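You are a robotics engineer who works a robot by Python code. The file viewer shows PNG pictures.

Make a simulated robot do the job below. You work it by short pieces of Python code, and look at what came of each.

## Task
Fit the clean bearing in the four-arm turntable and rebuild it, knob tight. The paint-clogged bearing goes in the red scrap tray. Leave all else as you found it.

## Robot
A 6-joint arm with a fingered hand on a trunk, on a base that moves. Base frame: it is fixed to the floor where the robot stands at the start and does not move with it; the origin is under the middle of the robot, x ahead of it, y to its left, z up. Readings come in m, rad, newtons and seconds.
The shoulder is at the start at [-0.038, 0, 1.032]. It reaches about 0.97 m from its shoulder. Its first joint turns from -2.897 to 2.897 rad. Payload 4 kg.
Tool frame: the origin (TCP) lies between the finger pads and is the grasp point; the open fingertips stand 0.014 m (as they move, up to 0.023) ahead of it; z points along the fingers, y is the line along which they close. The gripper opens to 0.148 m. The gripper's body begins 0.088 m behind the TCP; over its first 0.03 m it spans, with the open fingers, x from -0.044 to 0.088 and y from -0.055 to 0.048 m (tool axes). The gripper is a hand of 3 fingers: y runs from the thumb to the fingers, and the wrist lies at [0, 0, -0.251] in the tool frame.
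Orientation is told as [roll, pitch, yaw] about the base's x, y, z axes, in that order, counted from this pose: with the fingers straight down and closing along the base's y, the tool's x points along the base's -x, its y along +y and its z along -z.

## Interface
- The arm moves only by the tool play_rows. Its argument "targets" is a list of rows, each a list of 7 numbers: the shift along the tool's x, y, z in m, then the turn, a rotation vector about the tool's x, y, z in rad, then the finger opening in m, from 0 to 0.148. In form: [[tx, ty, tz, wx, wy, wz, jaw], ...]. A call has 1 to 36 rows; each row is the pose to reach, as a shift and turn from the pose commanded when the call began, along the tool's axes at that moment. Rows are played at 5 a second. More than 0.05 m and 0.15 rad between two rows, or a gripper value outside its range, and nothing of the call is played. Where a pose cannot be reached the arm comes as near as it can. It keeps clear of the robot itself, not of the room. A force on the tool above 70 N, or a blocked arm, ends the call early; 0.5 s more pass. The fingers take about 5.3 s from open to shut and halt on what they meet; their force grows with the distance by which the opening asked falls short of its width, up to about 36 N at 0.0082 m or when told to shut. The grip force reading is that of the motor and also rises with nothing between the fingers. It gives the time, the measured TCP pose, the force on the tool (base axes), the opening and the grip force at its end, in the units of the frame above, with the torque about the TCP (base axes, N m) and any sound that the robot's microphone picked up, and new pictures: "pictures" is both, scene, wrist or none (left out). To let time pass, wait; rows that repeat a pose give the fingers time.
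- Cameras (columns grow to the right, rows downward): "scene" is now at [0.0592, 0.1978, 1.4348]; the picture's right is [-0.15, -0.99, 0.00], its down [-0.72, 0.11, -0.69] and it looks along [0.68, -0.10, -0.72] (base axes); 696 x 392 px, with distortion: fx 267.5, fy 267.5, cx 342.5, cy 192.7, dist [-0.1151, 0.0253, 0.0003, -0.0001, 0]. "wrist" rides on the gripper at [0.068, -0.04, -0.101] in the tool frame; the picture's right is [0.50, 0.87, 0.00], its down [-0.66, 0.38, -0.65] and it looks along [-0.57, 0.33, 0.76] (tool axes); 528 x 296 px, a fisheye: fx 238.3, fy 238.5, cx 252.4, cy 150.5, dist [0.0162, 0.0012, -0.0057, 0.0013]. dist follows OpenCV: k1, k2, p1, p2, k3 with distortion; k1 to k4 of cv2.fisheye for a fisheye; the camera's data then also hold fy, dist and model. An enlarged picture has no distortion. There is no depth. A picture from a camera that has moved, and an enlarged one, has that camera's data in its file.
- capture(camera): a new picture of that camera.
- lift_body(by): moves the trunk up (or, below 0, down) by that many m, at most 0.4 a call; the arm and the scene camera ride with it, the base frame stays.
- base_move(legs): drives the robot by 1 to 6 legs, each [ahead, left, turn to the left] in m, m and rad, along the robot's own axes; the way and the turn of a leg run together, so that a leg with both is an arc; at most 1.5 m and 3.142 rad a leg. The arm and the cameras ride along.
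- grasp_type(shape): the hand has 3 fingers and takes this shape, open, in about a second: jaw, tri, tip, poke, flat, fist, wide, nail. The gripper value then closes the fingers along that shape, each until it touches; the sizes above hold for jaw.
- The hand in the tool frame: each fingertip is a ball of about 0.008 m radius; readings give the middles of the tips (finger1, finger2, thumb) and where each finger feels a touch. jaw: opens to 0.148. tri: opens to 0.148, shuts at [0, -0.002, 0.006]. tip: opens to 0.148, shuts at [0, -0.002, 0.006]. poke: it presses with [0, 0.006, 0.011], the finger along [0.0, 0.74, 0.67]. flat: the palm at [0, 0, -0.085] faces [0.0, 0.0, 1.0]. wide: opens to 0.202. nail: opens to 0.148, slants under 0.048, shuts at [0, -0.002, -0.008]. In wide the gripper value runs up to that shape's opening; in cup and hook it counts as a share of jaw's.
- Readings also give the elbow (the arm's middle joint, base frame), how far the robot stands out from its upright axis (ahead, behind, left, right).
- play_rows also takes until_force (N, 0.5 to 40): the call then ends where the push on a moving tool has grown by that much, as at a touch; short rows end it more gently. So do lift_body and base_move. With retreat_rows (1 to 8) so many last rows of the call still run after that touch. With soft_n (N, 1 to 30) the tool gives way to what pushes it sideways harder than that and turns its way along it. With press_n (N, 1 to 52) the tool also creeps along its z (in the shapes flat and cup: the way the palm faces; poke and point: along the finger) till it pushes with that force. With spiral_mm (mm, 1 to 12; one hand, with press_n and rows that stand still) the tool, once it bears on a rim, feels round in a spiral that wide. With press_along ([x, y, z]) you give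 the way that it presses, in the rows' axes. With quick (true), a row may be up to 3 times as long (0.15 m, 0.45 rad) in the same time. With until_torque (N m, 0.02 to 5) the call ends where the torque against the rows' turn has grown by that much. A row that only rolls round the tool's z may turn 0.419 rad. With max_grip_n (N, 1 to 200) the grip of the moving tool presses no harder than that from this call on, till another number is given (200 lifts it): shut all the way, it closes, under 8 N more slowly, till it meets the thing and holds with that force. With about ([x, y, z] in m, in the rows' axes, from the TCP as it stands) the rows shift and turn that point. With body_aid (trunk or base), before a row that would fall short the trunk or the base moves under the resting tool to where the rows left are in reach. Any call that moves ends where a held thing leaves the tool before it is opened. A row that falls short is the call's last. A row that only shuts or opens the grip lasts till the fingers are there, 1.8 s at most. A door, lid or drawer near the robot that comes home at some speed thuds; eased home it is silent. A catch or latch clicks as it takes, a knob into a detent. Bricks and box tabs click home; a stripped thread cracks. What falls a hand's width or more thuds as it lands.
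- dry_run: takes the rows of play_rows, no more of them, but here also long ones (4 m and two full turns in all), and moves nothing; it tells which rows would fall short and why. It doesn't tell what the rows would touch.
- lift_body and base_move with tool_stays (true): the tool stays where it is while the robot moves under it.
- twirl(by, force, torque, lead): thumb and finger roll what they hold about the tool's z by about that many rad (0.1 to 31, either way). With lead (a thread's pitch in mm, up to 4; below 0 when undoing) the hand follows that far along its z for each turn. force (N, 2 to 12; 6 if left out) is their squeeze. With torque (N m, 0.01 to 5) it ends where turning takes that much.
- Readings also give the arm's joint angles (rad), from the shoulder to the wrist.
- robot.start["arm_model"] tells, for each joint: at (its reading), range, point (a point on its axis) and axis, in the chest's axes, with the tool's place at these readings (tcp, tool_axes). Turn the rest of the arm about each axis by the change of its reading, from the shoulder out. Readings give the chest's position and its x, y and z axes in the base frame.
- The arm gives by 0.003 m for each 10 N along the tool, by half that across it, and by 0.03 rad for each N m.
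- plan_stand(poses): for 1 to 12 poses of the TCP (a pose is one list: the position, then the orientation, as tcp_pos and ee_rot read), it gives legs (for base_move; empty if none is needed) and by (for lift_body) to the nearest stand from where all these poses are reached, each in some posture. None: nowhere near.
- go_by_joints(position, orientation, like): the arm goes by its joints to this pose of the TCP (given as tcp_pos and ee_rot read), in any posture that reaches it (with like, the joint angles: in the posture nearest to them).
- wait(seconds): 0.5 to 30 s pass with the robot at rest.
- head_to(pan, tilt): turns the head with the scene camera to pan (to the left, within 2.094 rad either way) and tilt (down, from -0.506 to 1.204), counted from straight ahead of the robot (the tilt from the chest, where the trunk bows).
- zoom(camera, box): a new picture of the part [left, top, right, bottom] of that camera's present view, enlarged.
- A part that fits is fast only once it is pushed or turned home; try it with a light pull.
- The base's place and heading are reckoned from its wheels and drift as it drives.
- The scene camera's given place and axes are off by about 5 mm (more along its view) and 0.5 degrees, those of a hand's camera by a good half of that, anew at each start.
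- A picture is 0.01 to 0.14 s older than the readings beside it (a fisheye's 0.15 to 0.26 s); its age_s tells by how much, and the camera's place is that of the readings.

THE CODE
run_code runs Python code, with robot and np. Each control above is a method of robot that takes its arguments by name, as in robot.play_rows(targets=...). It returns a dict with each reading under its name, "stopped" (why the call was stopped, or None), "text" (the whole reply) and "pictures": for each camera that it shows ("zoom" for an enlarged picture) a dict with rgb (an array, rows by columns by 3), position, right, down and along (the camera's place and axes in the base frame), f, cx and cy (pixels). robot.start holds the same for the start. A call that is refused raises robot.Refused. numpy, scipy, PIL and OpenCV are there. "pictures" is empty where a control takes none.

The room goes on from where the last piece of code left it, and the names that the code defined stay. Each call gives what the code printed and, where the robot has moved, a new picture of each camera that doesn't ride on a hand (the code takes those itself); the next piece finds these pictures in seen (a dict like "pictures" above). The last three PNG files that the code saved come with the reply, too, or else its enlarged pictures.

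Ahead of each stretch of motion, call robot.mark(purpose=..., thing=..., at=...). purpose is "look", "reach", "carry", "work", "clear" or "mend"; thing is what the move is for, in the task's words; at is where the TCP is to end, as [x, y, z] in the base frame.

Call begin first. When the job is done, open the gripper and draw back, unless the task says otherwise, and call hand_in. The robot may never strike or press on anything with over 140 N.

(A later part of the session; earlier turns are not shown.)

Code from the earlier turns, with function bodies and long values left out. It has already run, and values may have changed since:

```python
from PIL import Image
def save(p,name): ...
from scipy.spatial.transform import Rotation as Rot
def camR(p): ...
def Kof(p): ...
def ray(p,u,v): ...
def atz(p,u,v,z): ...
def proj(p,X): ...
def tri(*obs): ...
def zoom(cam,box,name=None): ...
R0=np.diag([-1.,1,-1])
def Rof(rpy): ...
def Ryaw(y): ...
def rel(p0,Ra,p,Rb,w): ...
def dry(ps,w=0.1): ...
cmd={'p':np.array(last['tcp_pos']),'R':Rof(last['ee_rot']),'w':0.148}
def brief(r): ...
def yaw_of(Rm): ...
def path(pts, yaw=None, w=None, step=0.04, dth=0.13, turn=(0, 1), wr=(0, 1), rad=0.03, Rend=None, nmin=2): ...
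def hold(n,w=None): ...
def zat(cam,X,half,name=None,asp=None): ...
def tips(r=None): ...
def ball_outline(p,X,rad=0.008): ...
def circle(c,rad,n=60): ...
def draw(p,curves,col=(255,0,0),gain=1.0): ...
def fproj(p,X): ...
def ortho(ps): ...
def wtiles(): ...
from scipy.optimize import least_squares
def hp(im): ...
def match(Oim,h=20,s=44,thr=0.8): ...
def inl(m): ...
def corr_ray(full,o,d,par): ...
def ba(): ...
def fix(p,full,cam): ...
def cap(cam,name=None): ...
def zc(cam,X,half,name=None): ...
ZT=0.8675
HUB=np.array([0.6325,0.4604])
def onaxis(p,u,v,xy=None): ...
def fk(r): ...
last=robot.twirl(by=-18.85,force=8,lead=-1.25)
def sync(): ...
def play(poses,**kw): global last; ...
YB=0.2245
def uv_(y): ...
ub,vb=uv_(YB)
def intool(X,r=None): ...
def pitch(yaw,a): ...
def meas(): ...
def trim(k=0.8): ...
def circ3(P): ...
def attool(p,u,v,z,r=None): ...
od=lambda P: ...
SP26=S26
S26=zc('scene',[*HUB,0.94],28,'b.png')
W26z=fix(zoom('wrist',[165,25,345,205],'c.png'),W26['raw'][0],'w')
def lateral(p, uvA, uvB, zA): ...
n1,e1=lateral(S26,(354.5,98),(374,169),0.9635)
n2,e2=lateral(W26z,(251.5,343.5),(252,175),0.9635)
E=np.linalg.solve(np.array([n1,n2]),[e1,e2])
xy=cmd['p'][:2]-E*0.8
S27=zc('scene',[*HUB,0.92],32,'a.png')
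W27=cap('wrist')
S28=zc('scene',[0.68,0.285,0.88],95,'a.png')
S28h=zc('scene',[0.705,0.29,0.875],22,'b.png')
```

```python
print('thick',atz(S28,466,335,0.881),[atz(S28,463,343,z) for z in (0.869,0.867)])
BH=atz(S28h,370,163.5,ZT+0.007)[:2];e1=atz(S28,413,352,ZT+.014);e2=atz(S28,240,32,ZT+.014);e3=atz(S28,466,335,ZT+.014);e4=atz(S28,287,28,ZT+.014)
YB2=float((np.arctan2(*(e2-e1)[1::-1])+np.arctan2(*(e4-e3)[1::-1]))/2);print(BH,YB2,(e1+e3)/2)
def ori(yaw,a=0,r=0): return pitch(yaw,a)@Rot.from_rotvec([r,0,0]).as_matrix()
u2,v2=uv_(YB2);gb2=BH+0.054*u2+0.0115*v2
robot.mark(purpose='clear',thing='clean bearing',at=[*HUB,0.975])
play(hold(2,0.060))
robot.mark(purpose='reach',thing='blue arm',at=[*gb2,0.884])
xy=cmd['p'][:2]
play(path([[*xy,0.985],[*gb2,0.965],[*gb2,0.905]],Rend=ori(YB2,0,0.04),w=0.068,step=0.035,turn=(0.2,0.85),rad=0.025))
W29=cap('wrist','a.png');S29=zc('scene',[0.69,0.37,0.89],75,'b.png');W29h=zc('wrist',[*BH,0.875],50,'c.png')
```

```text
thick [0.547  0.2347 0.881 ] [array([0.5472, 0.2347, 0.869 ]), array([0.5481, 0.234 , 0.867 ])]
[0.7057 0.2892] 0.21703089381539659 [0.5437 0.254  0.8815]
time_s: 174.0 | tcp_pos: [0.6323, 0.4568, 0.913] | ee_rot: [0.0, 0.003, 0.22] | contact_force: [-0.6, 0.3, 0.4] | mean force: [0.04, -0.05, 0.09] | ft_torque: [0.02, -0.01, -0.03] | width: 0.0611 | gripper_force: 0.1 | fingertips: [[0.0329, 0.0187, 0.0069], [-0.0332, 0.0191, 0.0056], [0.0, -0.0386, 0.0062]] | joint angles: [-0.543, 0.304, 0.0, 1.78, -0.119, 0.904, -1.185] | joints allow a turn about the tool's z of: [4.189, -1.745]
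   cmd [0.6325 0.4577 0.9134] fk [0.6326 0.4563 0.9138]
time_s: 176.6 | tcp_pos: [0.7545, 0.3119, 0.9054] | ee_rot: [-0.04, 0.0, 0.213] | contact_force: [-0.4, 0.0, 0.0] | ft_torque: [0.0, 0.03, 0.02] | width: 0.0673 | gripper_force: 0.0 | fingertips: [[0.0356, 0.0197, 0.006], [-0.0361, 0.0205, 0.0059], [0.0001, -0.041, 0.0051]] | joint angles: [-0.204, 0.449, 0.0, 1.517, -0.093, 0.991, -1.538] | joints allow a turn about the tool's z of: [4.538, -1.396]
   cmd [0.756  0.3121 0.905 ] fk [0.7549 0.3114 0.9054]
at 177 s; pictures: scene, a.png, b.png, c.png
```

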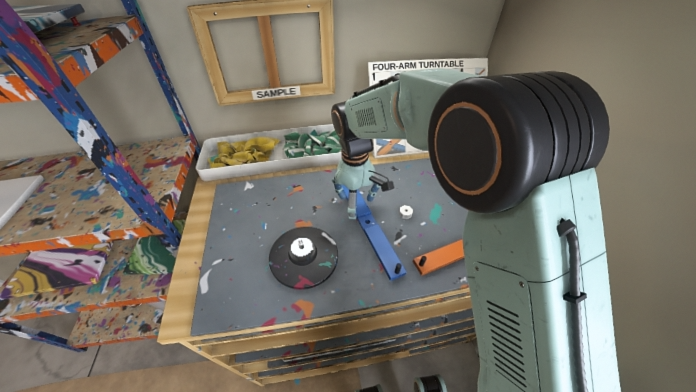

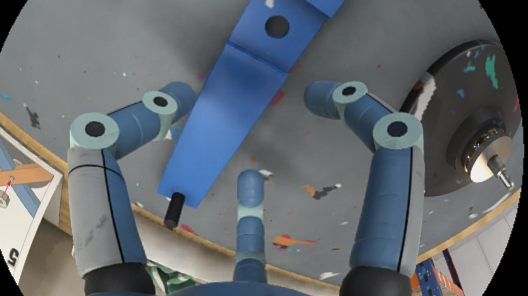

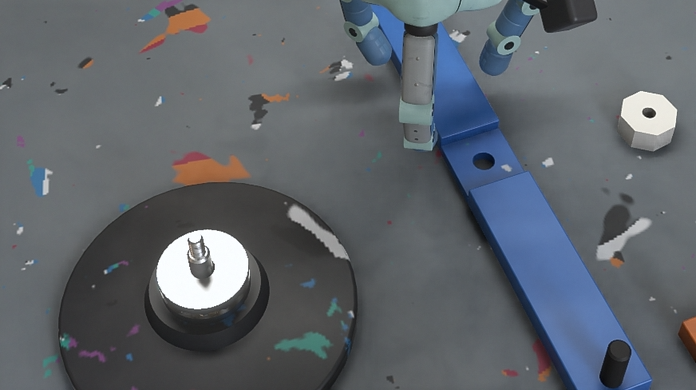

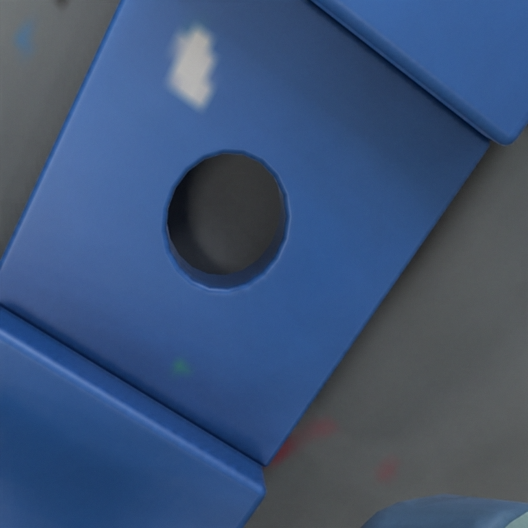

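```python
print(atz(W29h,227,220,ZT+0.0065),tri((W29h,227,220),(S28h,370,163.5)))
play(path([[*gb2,0.881]],step=0.005,w=0.064),until_force=3)
zt=cmd['p'][2]
if zt<0.888:
    q=np.r_[gb2,zt-0.0018]
    play([(q,cmd['R'],0.0)]*5,max_grip_n=15)
W30=cap('wrist','a.png');S30=zc('scene',[*gb2,0.885],32,'b.png');W30z=zc('wrist',cmd['p'],80,'c.png')
```

```text
[0.7054 0.288  0.874 ] (array([0.7057, 0.2886, 0.8739]), [0.0006583644647465258, 0.0006583644647466325])
time_s: 178.4 | tcp_pos: [0.7549, 0.3127, 0.8841] | ee_rot: [-0.038, -0.001, 0.213] | contact_force: [0.5, -0.5, 2.5] | ft_torque: [0.08, -0.01, 0.01] | width: 0.0642 | gripper_force: 0.1 | fingertips: [[0.0348, 0.0201, 0.0054], [-0.0349, 0.0199, 0.0058], [0.0, -0.0403, 0.0061]] | touch: [[0.0325, 0.024, 0.0152], [-0.0312, 0.0239, 0.0148], -] | joint angles: [-0.201, 0.476, 0.0, 1.531, -0.093, 0.949, -1.538] | joints allow a turn about the tool's z of: [4.538, -1.396] | stopped in row 6: the force on the tool changed by as much as was asked; the commanded pose now lies on the row's line, as far along as the tool got
   cmd [0.756  0.3121 0.885 ] fk [0.7559 0.3112 0.8859]
time_s: 179.9 | tcp_pos: [0.7574, 0.3131, 0.8866] | ee_rot: [-0.036, -0.01, 0.213] | contact_force: [1.9, 1.9, 4.8] | mean force: [1.11, 1.14, 4.88] | ft_torque: [0.13, -0.17, 0.0] | width: 0.0554 | gripper_force: 0.0 | fingertips: [[0.0321, 0.0173, 0.0054], [-0.0278, 0.0171, 0.0074], [-0.0001, -0.0371, 0.0057]] | touch: [-, [-0.0256, 0.0195, 0.0147], [0.0001, -0.0305, 0.006]] | joint angles: [-0.201, 0.476, 0.0, 1.531, -0.089, 0.944, -1.539] | joints allow a turn about the tool's z of: [4.538, -1.396]
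   cmd [0.756  0.3121 0.8832] fk [0.757  0.3124 0.8859]
at 180 s; pictures: scene, a.png, b.png, c.png
```

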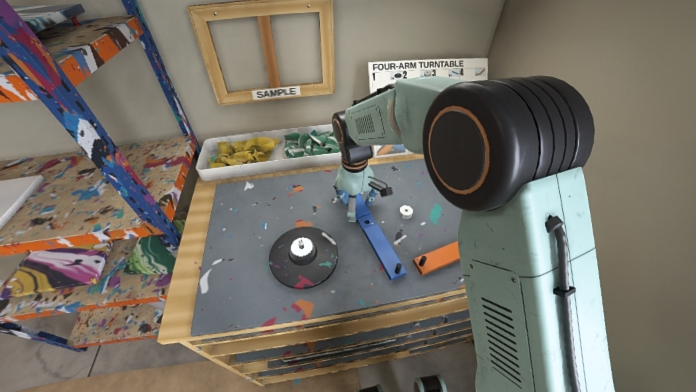

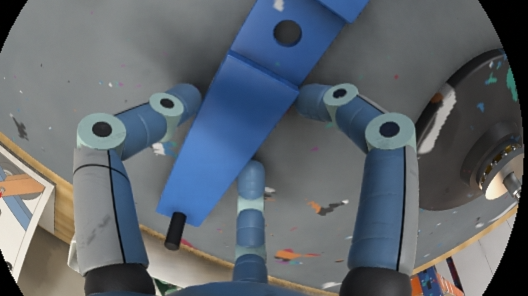

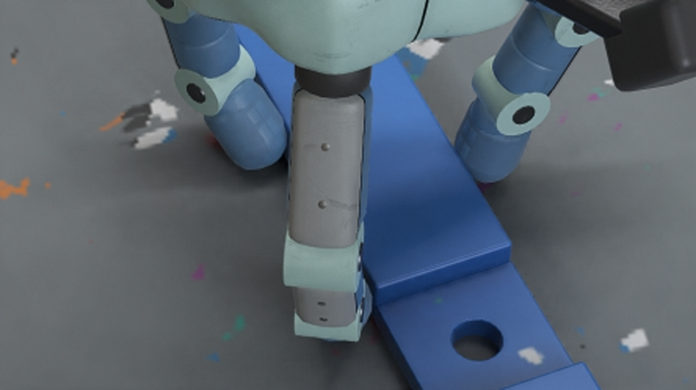

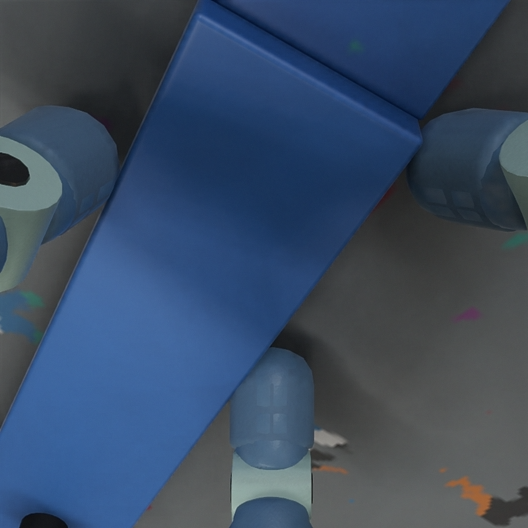

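```python
play(hold(5,0.0))
W30=cap('wrist','a.png');S30=zc('scene',[*gb2,0.885],32,'b.png');W30z=zc('wrist',cmd['p'],80,'c.png')
print(tips())
```

```text
time_s: 181.4 | tcp_pos: [0.7572, 0.313, 0.8864] | ee_rot: [-0.036, -0.009, 0.213] | contact_force: [1.4, 1.3, 3.7] | mean force: [1.44, 1.4, 4.95] | ft_torque: [0.12, -0.05, -0.02] | width: 0.0527 | gripper_force: 13.5 | fingertips: [[0.031, 0.0178, 0.006], [-0.021, 0.0135, 0.0076], [0.0002, -0.0402, 0.006]] | touch: [[0.0281, 0.0219, 0.015], [-0.0193, 0.0135, 0.0123], [0.0002, -0.0333, 0.0055]] | joint angles: [-0.201, 0.476, 0.0, 1.531, -0.091, 0.946, -1.538] | joints allow a turn about the tool's z of: [4.538, -1.396]
   cmd [0.756  0.3121 0.8832] fk [0.7565 0.3118 0.8858]
[[0.7232 0.3236 0.8795]
 [0.775  0.3304 0.8785]
 [0.7656 0.2735 0.8818]]
at 181 s; pictures: scene, a.png, b.png, c.png
```

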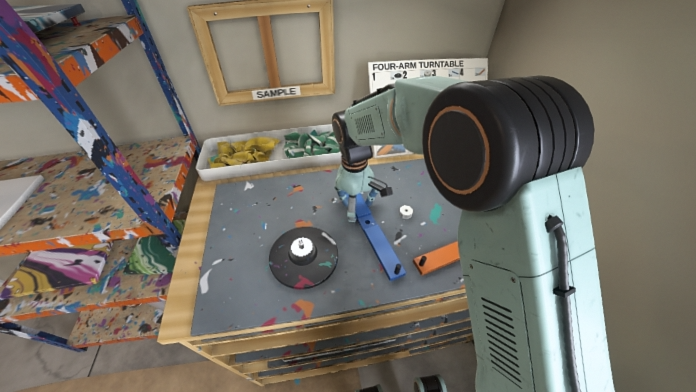

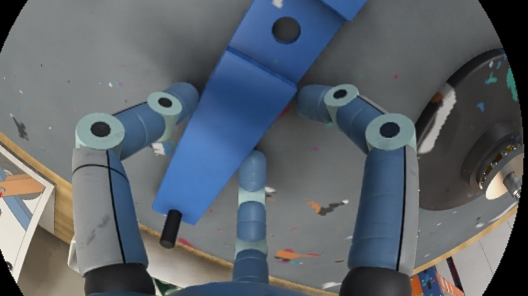

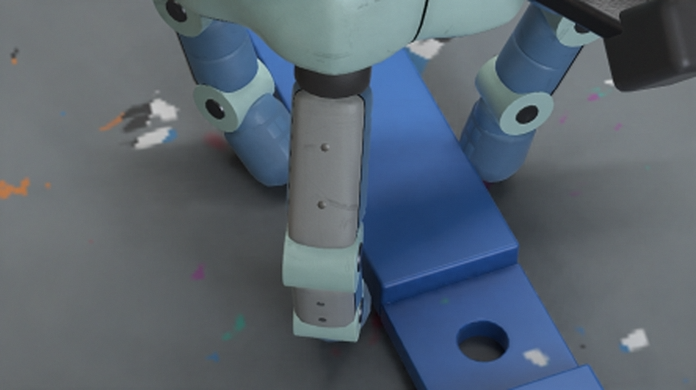

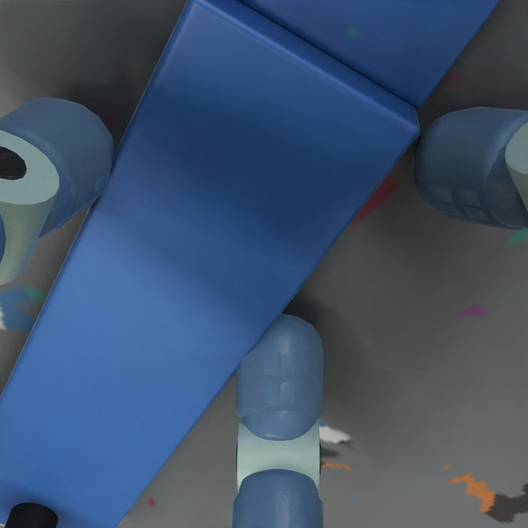

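```python
BH=atz(S30,483,340,ZT+0.0065)[:2]
ee=(atz(W30,153,208,ZT+0.0125)+atz(W30,194,224,ZT+0.0125))[:2]/2;hh=atz(W30,286,30,ZT+0.0065)[:2]
ee0=(atz(W29,158,192,ZT+0.0125)+atz(W29,197,207,ZT+0.0125))[:2]/2;hh0=atz(W29,277,26,ZT+0.0065)[:2]
dy=np.arctan2(*(ee-hh)[::-1])-np.arctan2(*(ee0-hh0)[::-1]);print(BH,dy)
YB3=float(YB2+np.clip(dy,-0.04,0.04));u3,v3=uv_(YB3);gb3=BH+0.053*u3+0.0098*v3
robot.mark(purpose='mend',thing='blue arm',at=[*gb3,0.886])
play([(np.r_[gb2,0.8865],cmd['R'],0.064)])
play(hold(1,0.064)+[(np.r_[(gb2+gb3)/2,0.8865],ori(YB3,0,0.02),0.064),(np.r_[gb3,0.8858],ori(YB3,0,0.0),0.064)])
play(hold(2,0.0),max_grip_n=2)
print(tips())
W31=cap('wrist','a.png');W31z=zc('wrist',cmd['p'],80,'c.png')
```

```text
[0.7049 0.2898] -0.005698704262388415
time_s: 182.1 | tcp_pos: [0.7561, 0.3122, 0.887] | ee_rot: [-0.041, -0.004, 0.213] | contact_force: [-0.3, -0.1, 0.3] | ft_torque: [-0.01, 0.0, 0.03] | width: 0.0592 | gripper_force: 0.0 | fingertips: [[0.0344, 0.0196, 0.0061], [-0.0241, 0.0166, 0.0066], [-0.0005, -0.0425, 0.0065]] | joint angles: [-0.202, 0.476, 0.0, 1.527, -0.094, 0.955, -1.536] | joints allow a turn about the tool's z of: [4.538, -1.396]
   cmd [0.756  0.3121 0.8865] fk [0.7561 0.3114 0.887 ]
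time_s: 183.2 | tcp_pos: [0.7532, 0.3106, 0.8862] | ee_rot: [-0.002, 0.001, 0.213] | contact_force: [-0.5, -0.6, -1.1] | ft_torque: [-0.02, -0.01, 0.02] | width: 0.0646 | gripper_force: 0.0 | fingertips: [[0.0344, 0.0196, 0.0061], [-0.0338, 0.0208, 0.006], [-0.0002, -0.0396, 0.0063]] | joint angles: [-0.183, 0.475, 0.0, 1.531, -0.045, 0.956, -1.581] | joints allow a turn about the tool's z of: [4.538, -1.396]
   cmd [0.7546 0.3105 0.8858] fk [0.7539 0.31   0.8859]
time_s: 186.3 | tcp_pos: [0.7532, 0.3105, 0.8862] | ee_rot: [-0.004, 0.001, 0.213] | contact_force: [-0.6, 0.2, 0.9] | mean force: [-0.35, 0.23, 0.55] | ft_torque: [-0.04, -0.02, 0.01] | width: 0.0453 | gripper_force: 2.0 | fingertips: [[0.0084, 0.0079, 0.0066], [-0.0215, 0.0117, 0.0047], [-0.0001, -0.046, 0.0056]] | touch: [[0.0082, 0.0014, 0.0068], -, [0.0006, -0.0392, 0.006]] | joint angles: [-0.183, 0.475, 0.0, 1.531, -0.047, 0.956, -1.581] | joints allow a turn about the tool's z of: [4.538, -1.396]
   cmd [0.7546 0.3105 0.8858] fk [0.754  0.3096 0.8858]
[[0.7433 0.3164 0.8796]
 [0.7717 0.3265 0.8814]
 [0.763  0.2655 0.8808]]
at 186 s; pictures: scene, a.png, c.png
```

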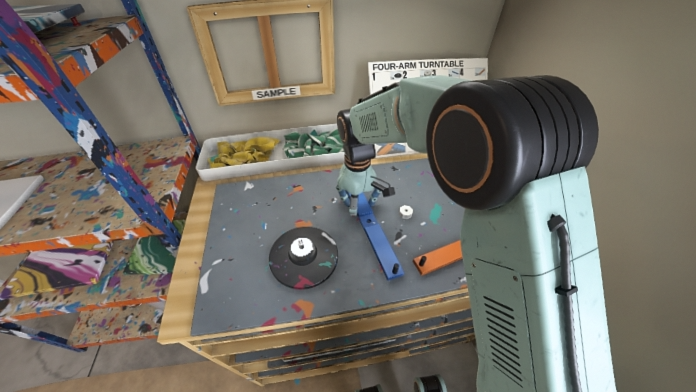

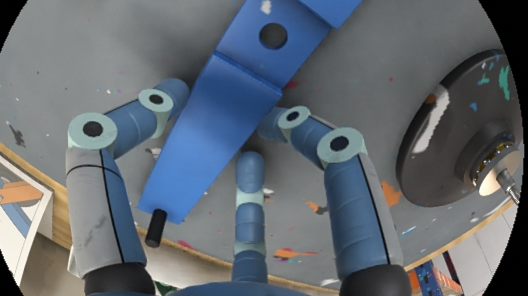

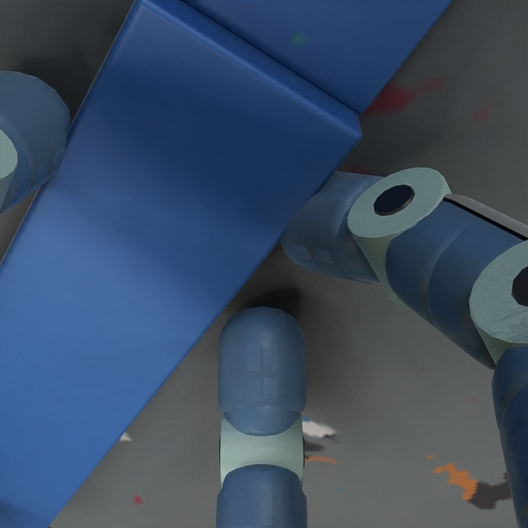

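```python
play([(np.r_[gb3,0.8848],ori(YB3,-0.015,-0.02),0.0)]*2)
print(tips())
play(hold(3,0.0),max_grip_n=28)
print(tips())
W32=cap('wrist','a.png');W32z=zc('wrist',cmd['p'],80,'c.png');S32=zc('scene',[*gb3,0.885],32,'b.png')
```

```text
time_s: 186.8 | tcp_pos: [0.7533, 0.3107, 0.8858] | ee_rot: [0.015, -0.015, 0.214] | contact_force: [0.3, -0.6, 1.3] | ft_torque: [-0.09, -0.02, 0.01] | width: 0.0457 | gripper_force: 1.8 | fingertips: [[0.008, 0.0079, 0.006], [-0.0199, 0.0116, 0.0062], [-0.0001, -0.046, 0.0056]] | touch: [[0.0076, 0.0019, 0.0061], -, [-0.0001, -0.0386, 0.0062]] | joint angles: [-0.175, 0.466, 0.0, 1.548, -0.021, 0.929, -1.604] | joints allow a turn about the tool's z of: [4.538, -1.396]
   cmd [0.7546 0.3105 0.8848] fk [0.7545 0.3103 0.8857]
[[0.7439 0.3168 0.8798]
 [0.7703 0.3264 0.8801]
 [0.7632 0.2659 0.8795]]
time_s: 187.5 | tcp_pos: [0.7542, 0.3113, 0.885] | ee_rot: [0.016, -0.015, 0.215] | contact_force: [0.7, -0.6, 0.0] | mean force: [-0.31, -0.57, 0.63] | ft_torque: [-0.03, -0.01, 0.02] | width: 0.0423 | gripper_force: 27.9 | fingertips: [[-0.0007, 0.008, 0.0027], [-0.0114, 0.0063, -0.0002], [0.0003, -0.0418, 0.0047]] | touch: [[-0.0022, 0.0045, 0.0026], -, [-0.0011, -0.038, 0.0047]] | joint angles: [-0.175, 0.466, 0.0, 1.55, -0.019, 0.929, -1.606] | joints allow a turn about the tool's z of: [4.538, -1.396]
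   cmd [0.7546 0.3105 0.8848] fk [0.7537 0.3108 0.885 ]
[[0.7532 0.3193 0.8824]
 [0.764  0.3199 0.8855]
 [0.7629 0.2705 0.8796]]
at 188 s; pictures: scene, a.png, c.png, b.png
```

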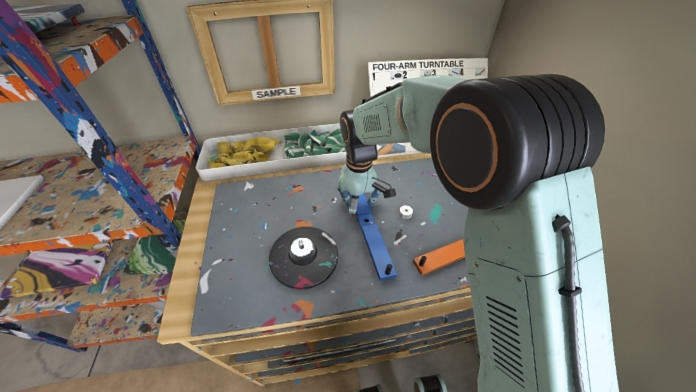

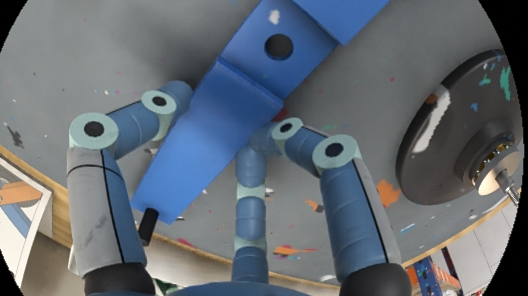

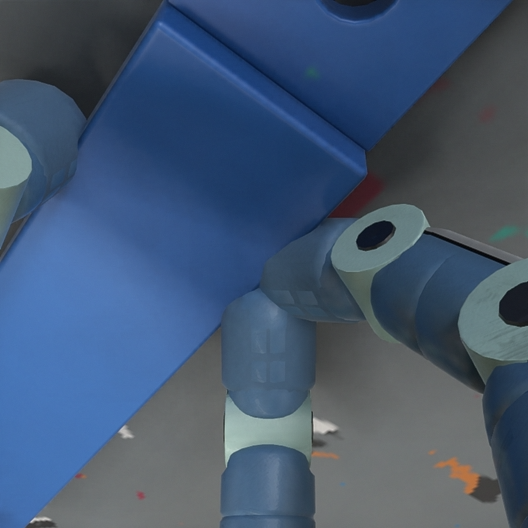

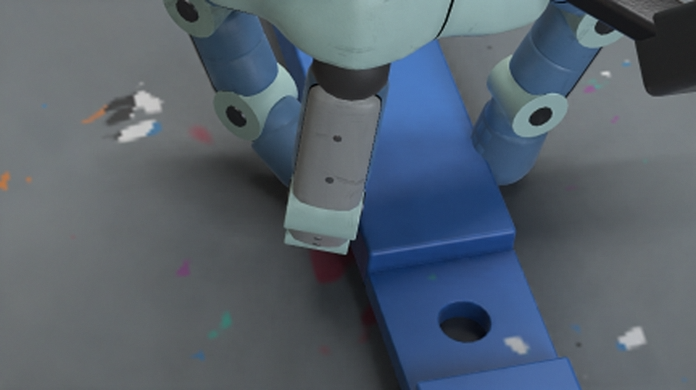

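```python
print('finger side',tri((S32,372,253),(W32z,366,168)),'thumb side',tri((S32,513,232),(W32z,161,20)))
print('flat earlier',tri((S30,386,285),(W30z,418,126)))
for k in ('grasp_type','play_rows'): print(k)
Wt=zc('wrist',tips()[0],45);Image.fromarray(draw(Wt,[ball_outline(Wt,X,0.007) for X in tips()],gain=1.8)).save('a.png')
S33=zc('scene',[0.66,0.27,0.88],130,'b.png')
```

```text
finger side (array([0.7291, 0.3121, 0.8827]), [0.0005335799577778501, 0.000533579957778079]) thumb side (array([0.7335, 0.2737, 0.8791]), [0.00037962801913014817, 0.0003796280191298127])
flat earlier (array([0.719 , 0.3129, 0.8833]), [0.0005219135505619456, 0.0005219135505618248])
grasp_type
play_rows
at 188 s; pictures: a.png, b.png
```

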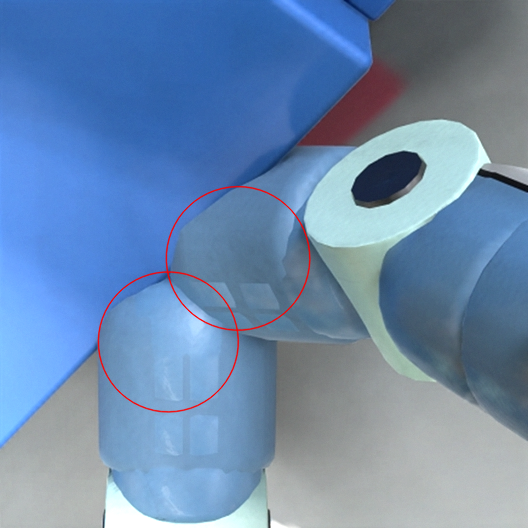

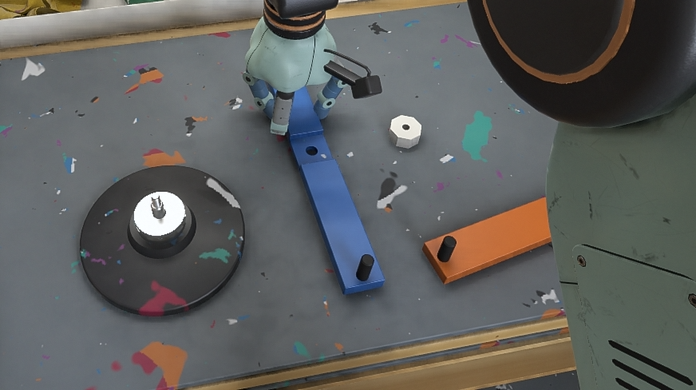

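```python
play([(np.r_[gb3,0.8865],cmd['R'],0.0)]+[(np.r_[gb3,0.8865],cmd['R'],0.078)]*3)
W34=cap('wrist','a.png');S34=zc('scene',[0.68,0.285,0.88],95,'b.png');W34h=zc('wrist',[0.708,0.288,0.874],50,'c.png')
```

```text
time_s: 189.6 | tcp_pos: [0.7547, 0.3109, 0.8857] | ee_rot: [0.017, -0.017, 0.212] | contact_force: [-0.3, 0.1, -0.7] | mean force: [-0.23, 0.1, -0.03] | ft_torque: [0.0, 0.0, 0.0] | width: 0.0781 | gripper_force: 0.0 | fingertips: [[0.0405, 0.0234, 0.006], [-0.0412, 0.0232, 0.0068], [-0.0006, -0.0472, 0.0062]] | joint angles: [-0.175, 0.464, 0.0, 1.548, -0.019, 0.934, -1.607] | joints allow a turn about the tool's z of: [4.538, -1.396]
   cmd [0.7546 0.3105 0.8865] fk [0.7536 0.3108 0.8868]
at 190 s; pictures: scene, a.png, b.png, c.png
```

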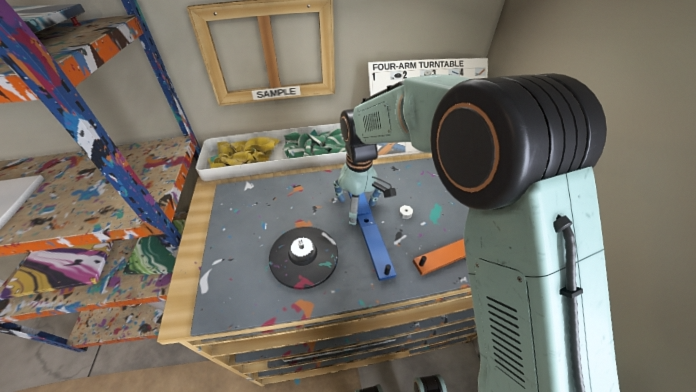

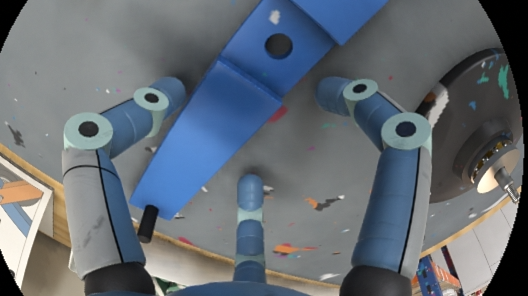

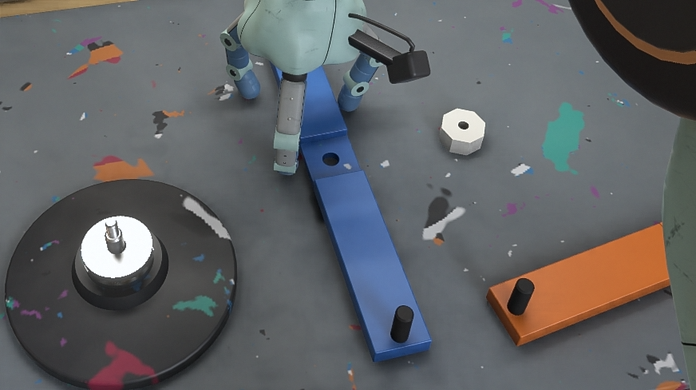

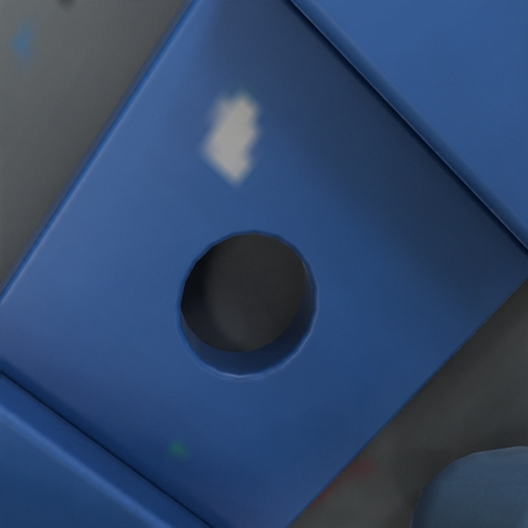

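```python
BHs=atz(S34,331,159.5,ZT+0.0065)[:2];BHw=atz(W34h,248,305,ZT+0.0065)[:2];BH=(BHs+BHw)/2
ne=(atz(S34,375,354,ZT+.013)+atz(S34,432,341,ZT+.013))[:2]/2
ee=(atz(W34,130,203,ZT+0.0125)+atz(W34,170,219,ZT+0.0125))[:2]/2
ys=np.arctan2(*(BHs-ne)[::-1]);yw=np.arctan2(*(ee-BHw)[::-1]);print(BHs,BHw,ys,yw)
YB4=float(0.6*ys+0.4*yw);u4,v4=uv_(YB4);gb4=BH+0.0545*u4+0.0098*v4
play(path([[*gb4,0.8853]],Rend=ori(YB4),w=0.066,step=0.006,dth=0.05,wr=(0.3,1))+[(np.r_[gb4,0.8853],ori(YB4),0.066)])
play(hold(3,0.046),max_grip_n=14)
print(tips())
W35=cap('wrist','a.png');W35z=zc('wrist',cmd['p'],80,'c.png')
```

```text
[0.7095 0.2917] [0.7097 0.2923] 0.08240572335490116 0.08476809602868869
time_s: 190.8 | tcp_pos: [0.7626, 0.3072, 0.8856] | ee_rot: [-0.002, -0.002, 0.084] | contact_force: [-0.1, -0.4, -0.3] | ft_torque: [-0.04, 0.01, -0.02] | width: 0.064 | gripper_force: 0.0 | fingertips: [[0.0344, 0.0198, 0.006], [-0.0356, 0.0201, 0.0065], [0.0001, -0.0408, 0.0059]] | joint angles: [-0.171, 0.492, 0.0, 1.501, -0.038, 0.965, -1.47] | joints allow a turn about the tool's z of: [4.363, -1.396]
   cmd [0.7631 0.3063 0.8853] fk [0.7624 0.3059 0.8851]
time_s: 192.5 | tcp_pos: [0.7627, 0.3073, 0.8857] | ee_rot: [-0.003, -0.002, 0.085] | contact_force: [0.3, 0.1, 1.3] | mean force: [-0.12, 0.09, 0.1] | ft_torque: [-0.03, -0.03, -0.01] | width: 0.0475 | gripper_force: 8.5 | fingertips: [[0.0186, 0.0148, 0.0023], [-0.0177, 0.0151, 0.0038], [-0.0002, -0.0359, 0.0057]] | touch: [[0.0192, 0.0097, 0.0024], [-0.0182, 0.0087, 0.0045], [0.0001, -0.0303, 0.0065]] | joint angles: [-0.173, 0.49, 0.0, 1.501, -0.04, 0.965, -1.47] | joints allow a turn about the tool's z of: [4.363, -1.396]
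   cmd [0.7631 0.3063 0.8853] fk [0.7625 0.3067 0.8863]
[[0.7429 0.3205 0.8833]
 [0.7791 0.3238 0.8819]
 [0.766  0.2715 0.8801]]
at 193 s; pictures: scene, a.png, c.png
```

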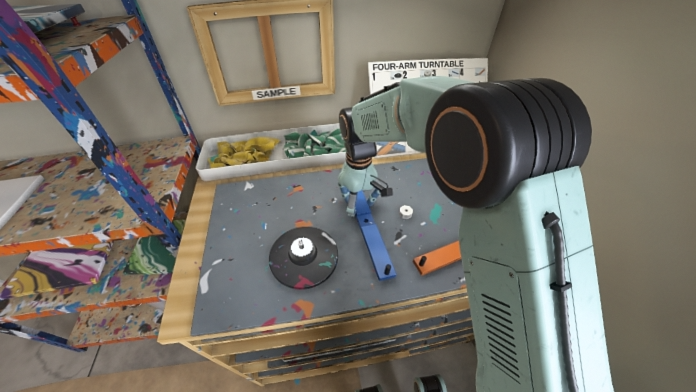

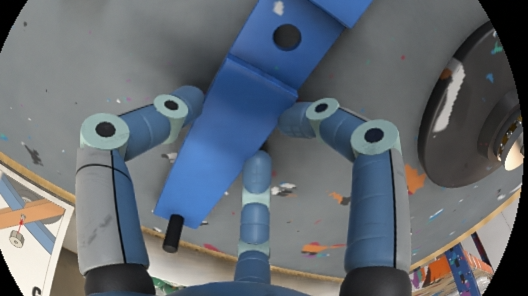

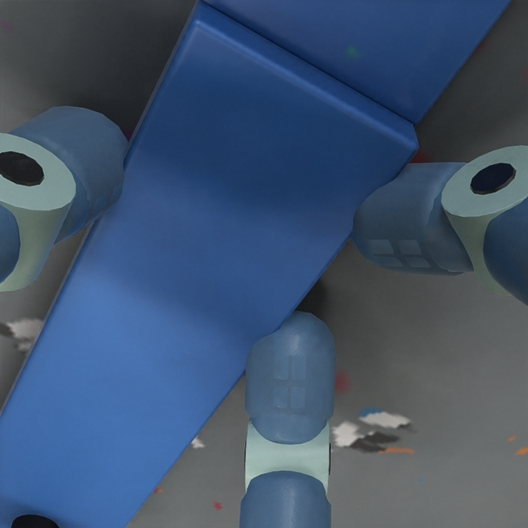

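```python
rows=[(np.r_[gb4,z],ori(YB4,a,r),0.046) for z,a,r in [(0.8845,-0.012,0.02),(0.8835,-0.024,0.04),(0.882,-0.03,0.055),(0.8805,-0.03,0.055),(0.8795,-0.03,0.055),(0.8795,-0.03,0.055),(0.8795,-0.03,0.055)]]
play(rows)
print(tips())
W36=cap('wrist','a.png');W36z=zc('wrist',np.array(last['tcp_pos']),80,'c.png');S36=zc('scene',[*gb4,0.885],32,'b.png')
```

```text
time_s: 194.4 | tcp_pos: [0.7626, 0.3059, 0.8825] | ee_rot: [-0.054, -0.03, 0.087] | contact_force: [0.4, 2.2, 9.4] | mean force: [-0.14, 1.85, 9.57] | ft_torque: [0.04, 0.02, -0.01] | width: 0.0496 | gripper_force: 13.9 | fingertips: [[0.0207, 0.0139, 0.0026], [-0.0209, 0.0145, 0.0027], [0.0006, -0.0366, 0.0061]] | touch: [[0.0199, 0.0085, 0.0052], [-0.02, 0.0075, 0.005], [-0.0002, -0.0322, 0.0056]] | joint angles: [-0.197, 0.482, 0.0, 1.527, -0.115, 0.929, -1.4] | joints allow a turn about the tool's z of: [4.363, -1.571]
   cmd [0.7631 0.3063 0.8795] fk [0.7632 0.3067 0.8827]
[[0.7409 0.3178 0.8785]
 [0.7823 0.322  0.8796]
 [0.7653 0.2691 0.8784]]
at 194 s; pictures: scene, a.png, c.png, b.png
```

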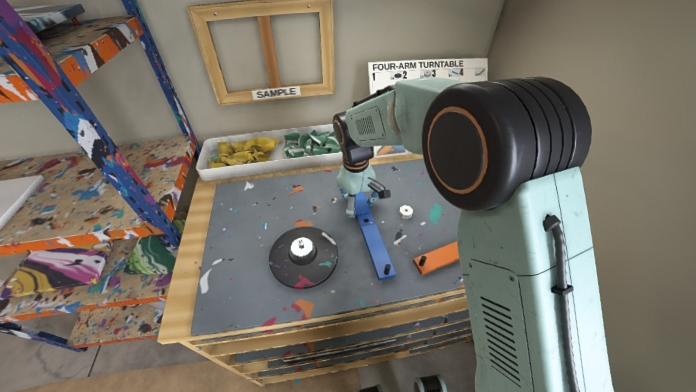

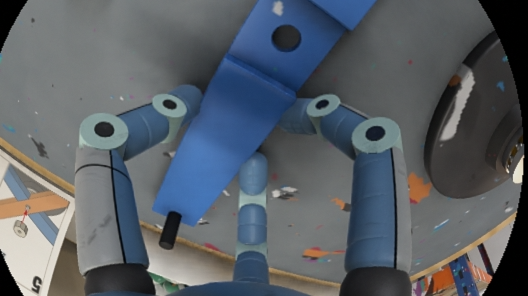

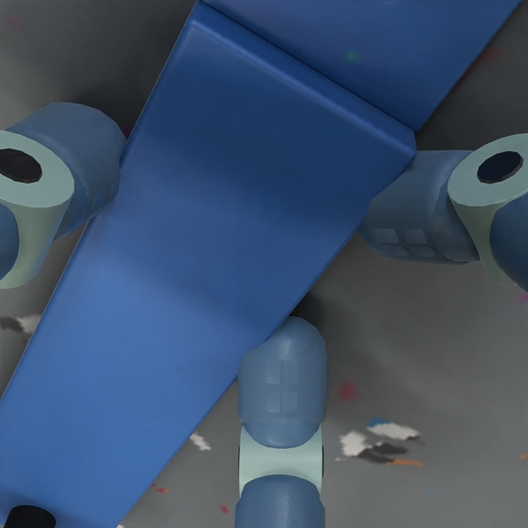

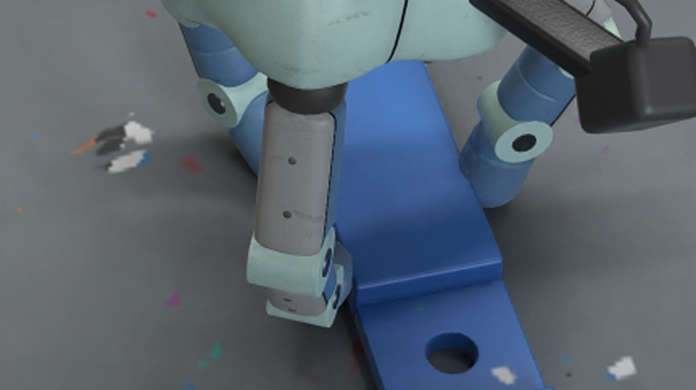

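```python
robot.mark(purpose='carry',thing='blue arm',at=[*(HUB+0.0545*ub+0.012*vb),0.928])
rows=[(np.r_[gb4,z],ori(YB4,a,0.055),0.0) for z,a in [(0.882,-0.03),(0.884,-0.015),(0.886,0.01),(0.889,0.035),(0.893,0.045),(0.897,0.045),(0.899,0.045),(0.899,0.045),(0.899,0.045)]]
play(rows)
W37=cap('wrist','a.png');W37z=zc('wrist',np.array(last['tcp_pos']),80,'c.png');S37=zc('scene',[0.68,0.285,0.88],95,'b.png')
```

```text
time_s: 196.4 | tcp_pos: [0.7631, 0.3071, 0.8999] | ee_rot: [-0.051, 0.045, 0.086] | contact_force: [0.1, 0.2, -1.0] | mean force: [-0.4, 0.14, -2.06] | ft_torque: [0.03, -0.15, 0.01] | width: 0.048 | gripper_force: 14.2 | fingertips: [[0.02, 0.0136, 0.0046], [-0.0202, 0.0135, 0.0034], [0.0006, -0.0366, 0.0061]] | touch: [[0.0201, 0.0079, 0.0054], [-0.0203, 0.0075, 0.004], [-0.0004, -0.0321, 0.0057]] | joint angles: [-0.192, 0.504, 0.0, 1.433, -0.094, 1.072, -1.426] | joints allow a turn about the tool's z of: [4.363, -1.571]
   cmd [0.7631 0.3063 0.899 ] fk [0.7617 0.3054 0.9   ]
at 196 s; pictures: scene, a.png, c.png, b.png
```

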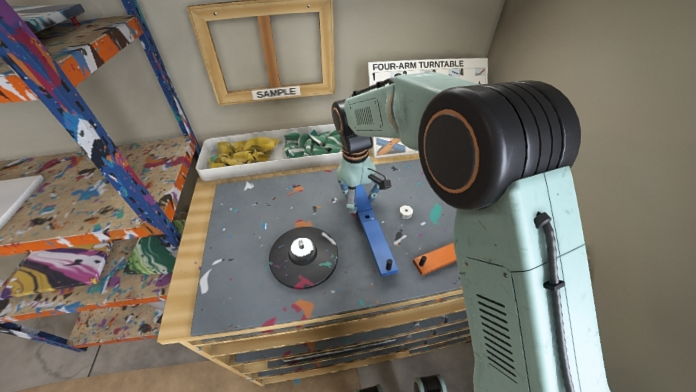

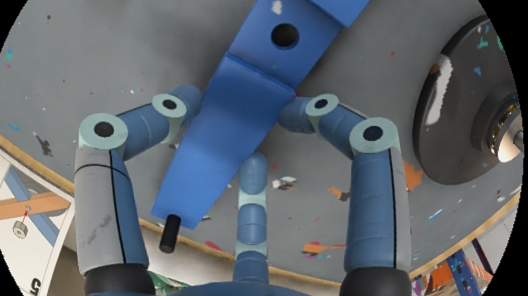

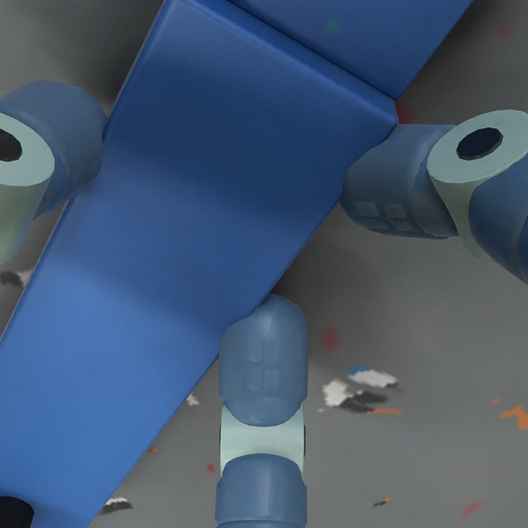

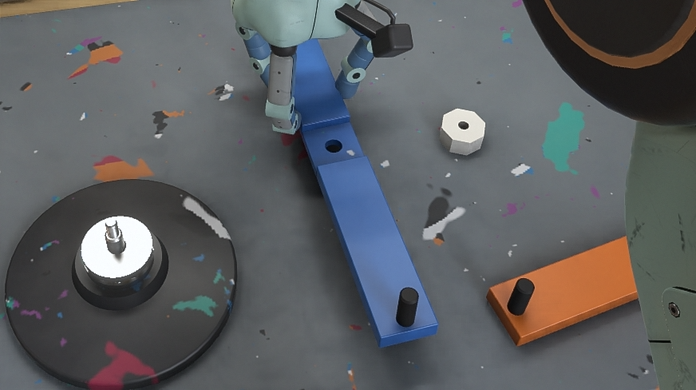

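```python
def barfit(obs,x0):
    def res(x):
        Rm=Rot.from_euler('xyz',x[3:]).as_matrix();out=[]
        for p,uv,M,sg in obs: out+=list((proj(p,x[:3]+Rm@np.array(M))[0]-uv)/sg)
        return out
    s=least_squares(res,x0,x_scale=0.01);print('pos',s.x[:3],'roll,pitch,yaw',s.x[3:],'rms',np.sqrt(np.mean(s.fun**2)).round(2));return s.x
PL=0.013+0.025
print('peg',atz(S34,400,335,ZT+.013),onaxis(S34,404,312,atz(S34,400,335,ZT+.013)[:2]))
def blueobs(S,W,sh,nl,nr,pg,wh,fr,fl,fp):
    return [(S,sh,(0,0,.0065),.5),(S,nl,(-.165,.019,.013),1),(S,nr,(-.165,-.019,.013),1),(S,pg,(-.153,0,PL),1),(W,wh,(0,0,.0065),1),(W,fr,(.165,-.02,.013),1),(W,fl,(.165,.02,.013),1),(W,fp,(.153,0,PL),1)]
x_flat=barfit(blueobs(S34,W34,(331,159.5),(375,354),(432,341),(404,312),(278,46),(130,203),(170,219),(144.5,238)),[0.71,0.29,0.868,0,0,0.08])
x_now=barfit(blueobs(S37,W37,(333.5,146.5),(381,338),(438,325),(409,294),(285,35.5),(151,213),(194,229),(167,249)),[0.71,0.29,0.88,0,0,0.08])
```

```text
peg [0.5539 0.2782 0.8805] [0.5544 0.2791 0.9117]
pos [0.7096 0.2917 0.8686] roll,pitch,yaw [ 0.003  -0.0099  0.0859] rms 1.71
pos [0.7094 0.2901 0.8849] roll,pitch,yaw [-0.0061  0.0228  0.0856] rms 1.95
at 196 s; pictures: none, as the robot has not moved
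```

```python
PL=0.043
x_flat=barfit(blueobs(S34,W34,(331,159.5),(375,354),(432,341),(404,312),(278,46),(130,203),(170,219),(144.5,238)),[0.71,0.29,0.868,0,0,0.08])
x_now=barfit(blueobs(S37,W37,(333.5,146.5),(381,338),(438,325),(409,294),(285,35.5),(151,213),(194,229),(167,249)),[0.71,0.29,0.88,0,0,0.08])
xb=x_now.copy();xb[3:5]-=x_flat[3:5];xb[2]-=x_flat[2]-ZT
def handfor(xb,pos,yaw):
    D=Rot.from_euler('z',yaw).as_matrix()@Rot.from_euler('xyz',xb[3:]).as_matrix().T
    return np.array(pos)+D@(cmd['p']-xb[:3]),D@cmd['R']
pT,RT=handfor(xb,[*HUB,0.947],YB);print(pT,Rot.from_matrix(RT@R0).as_euler('xyz'))
play(path([[*gb4,0.98],[pT[0],pT[1],0.98],pT],Rend=RT,step=0.02,turn=(0.1,0.85),rad=0.03))
W38=cap('wrist');W38h=zc('wrist',[*HUB,0.95],45,'a.png');S38=fix(zoom('scene',[210,180,390,325],'b.png'),seen['scene'],'s');S38h=zc('scene',[*HUB,0.94],28,'c.png')
```

```text
pos [0.71   0.2916 0.867 ] roll,pitch,yaw [-0.0027 -0.0105  0.0861] rms 0.9
pos [0.7097 0.29   0.8833] roll,pitch,yaw [-0.0137  0.022   0.0858] rms 0.98
[0.6827 0.4836 0.9641] [-0.0439  0.0125  0.2222]
time_s: 200.1 | tcp_pos: [0.6818, 0.4844, 0.9637] | ee_rot: [-0.046, 0.015, 0.22] | contact_force: [-0.6, -0.4, -1.8] | ft_torque: [0.04, -0.07, -0.01] | width: 0.048 | gripper_force: 14.1 | fingertips: [[0.0196, 0.0136, 0.0049], [-0.0202, 0.0135, 0.0034], [0.0006, -0.0366, 0.0061]] | touch: [[0.0206, 0.0072, 0.0054], [-0.0203, 0.0075, 0.0035], [0.0009, -0.0318, 0.0062]] | joint angles: [-0.569, 0.398, 0.0, 1.461, -0.15, 1.159, -1.171] | joints allow a turn about the tool's z of: [4.189, -1.745]
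   cmd [0.6827 0.4836 0.9641] fk [0.6811 0.4842 0.9648]
at 200 s; pictures: scene, a.png, b.png, c.png
```

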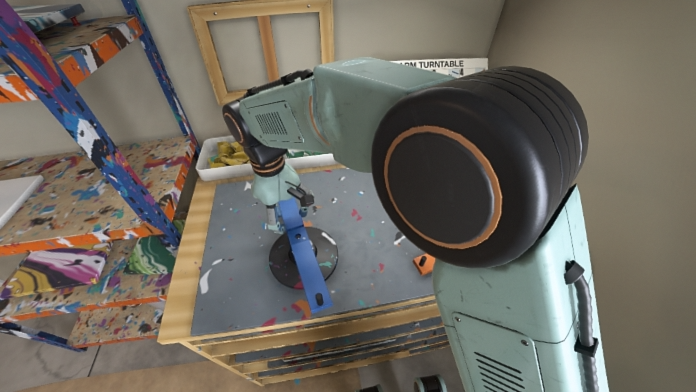

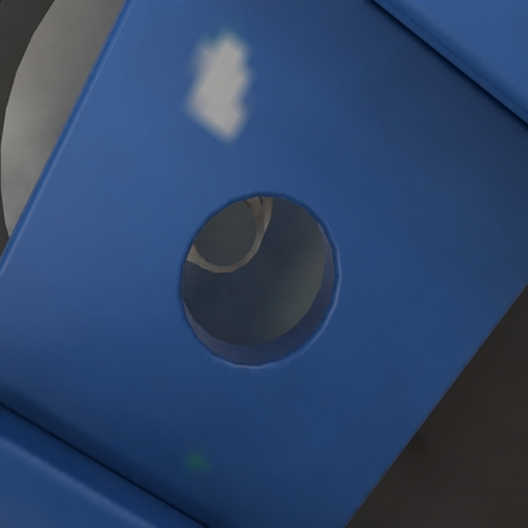

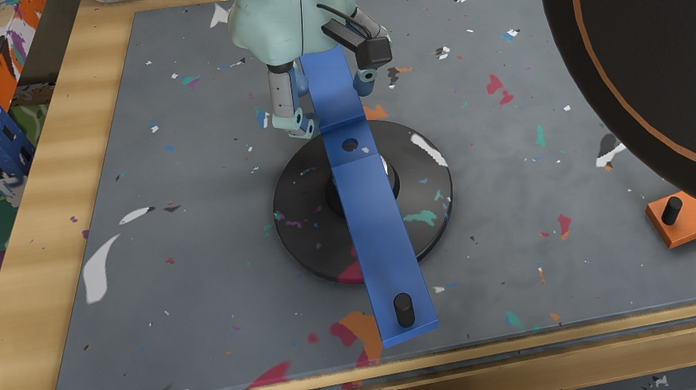

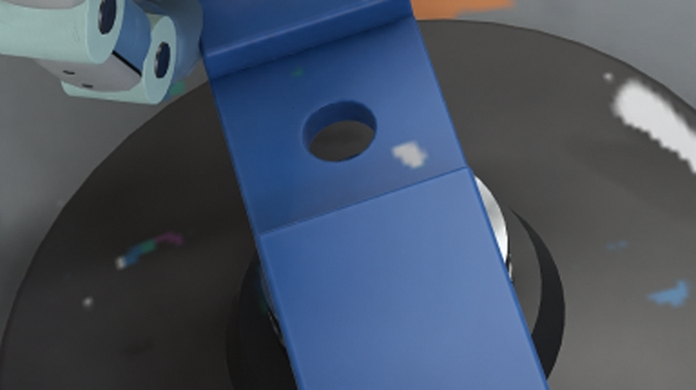

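```python
h,e=tri((W38h,260,279),(S38h,340,131));print(h,e)
hw=atz(W38h,260,279,h[2]);sp=atz(W38h,224,232,0.940);E=(hw-sp)[:2];print(hw,sp,E,lateral(S38h,(340,131),(374,169),h[2]))
print('near end z',onaxis(S38,411,330.5,h[:2]-0.165*ub)[2]-0.0065)
assert np.linalg.norm(E)<0.004
xy=cmd['p'][:2]-E*0.9
play(path([[*xy,0.960],[*xy,0.924]],step=0.004,rad=0.002),until_force=3.5)
W39=cap('wrist');W39h=zc('wrist',[*HUB,0.925],45,'a.png');S39=fix(zoom('scene',[210,180,390,325],'b.png'),seen['scene'],'s');S39h=zc('scene',[*HUB,0.93],25,'c.png')
```

```text
[0.6321 0.4633 0.9544] [0.0002666687443416847, 0.0002666687443417472]
[0.6321 0.4636 0.9544] [0.6328 0.461  0.94  ] [-0.0007  0.0026] (array([-0.1314,  0.9913]), 0.004618757322637159)
near end z 0.9528226506381299
time_s: 203.3 | tcp_pos: [0.6833, 0.481, 0.9274] | ee_rot: [-0.044, 0.016, 0.217] | contact_force: [-0.7, 0.6, -0.3] | ft_torque: [0.04, -0.06, -0.07] | width: 0.048 | gripper_force: 14.3 | fingertips: [[0.0206, 0.0139, 0.0046], [-0.0202, 0.0135, 0.0034], [0.0006, -0.0366, 0.0061]] | touch: [[0.0202, 0.0082, 0.0047], [-0.0198, 0.0079, 0.0039], [0.0001, -0.0322, 0.0057]] | joint angles: [-0.555, 0.433, 0.0, 1.511, -0.152, 1.073, -1.171] | joints allow a turn about the tool's z of: [4.189, -1.745] | stopped in row 13: the force on the tool changed by as much as was asked; the commanded pose now lies on the row's line, as far along as the tool got
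   cmd [0.6833 0.4813 0.9279] fk [0.6821 0.481  0.9285]
at 203 s; pictures: scene, a.png, b.png, c.png
```

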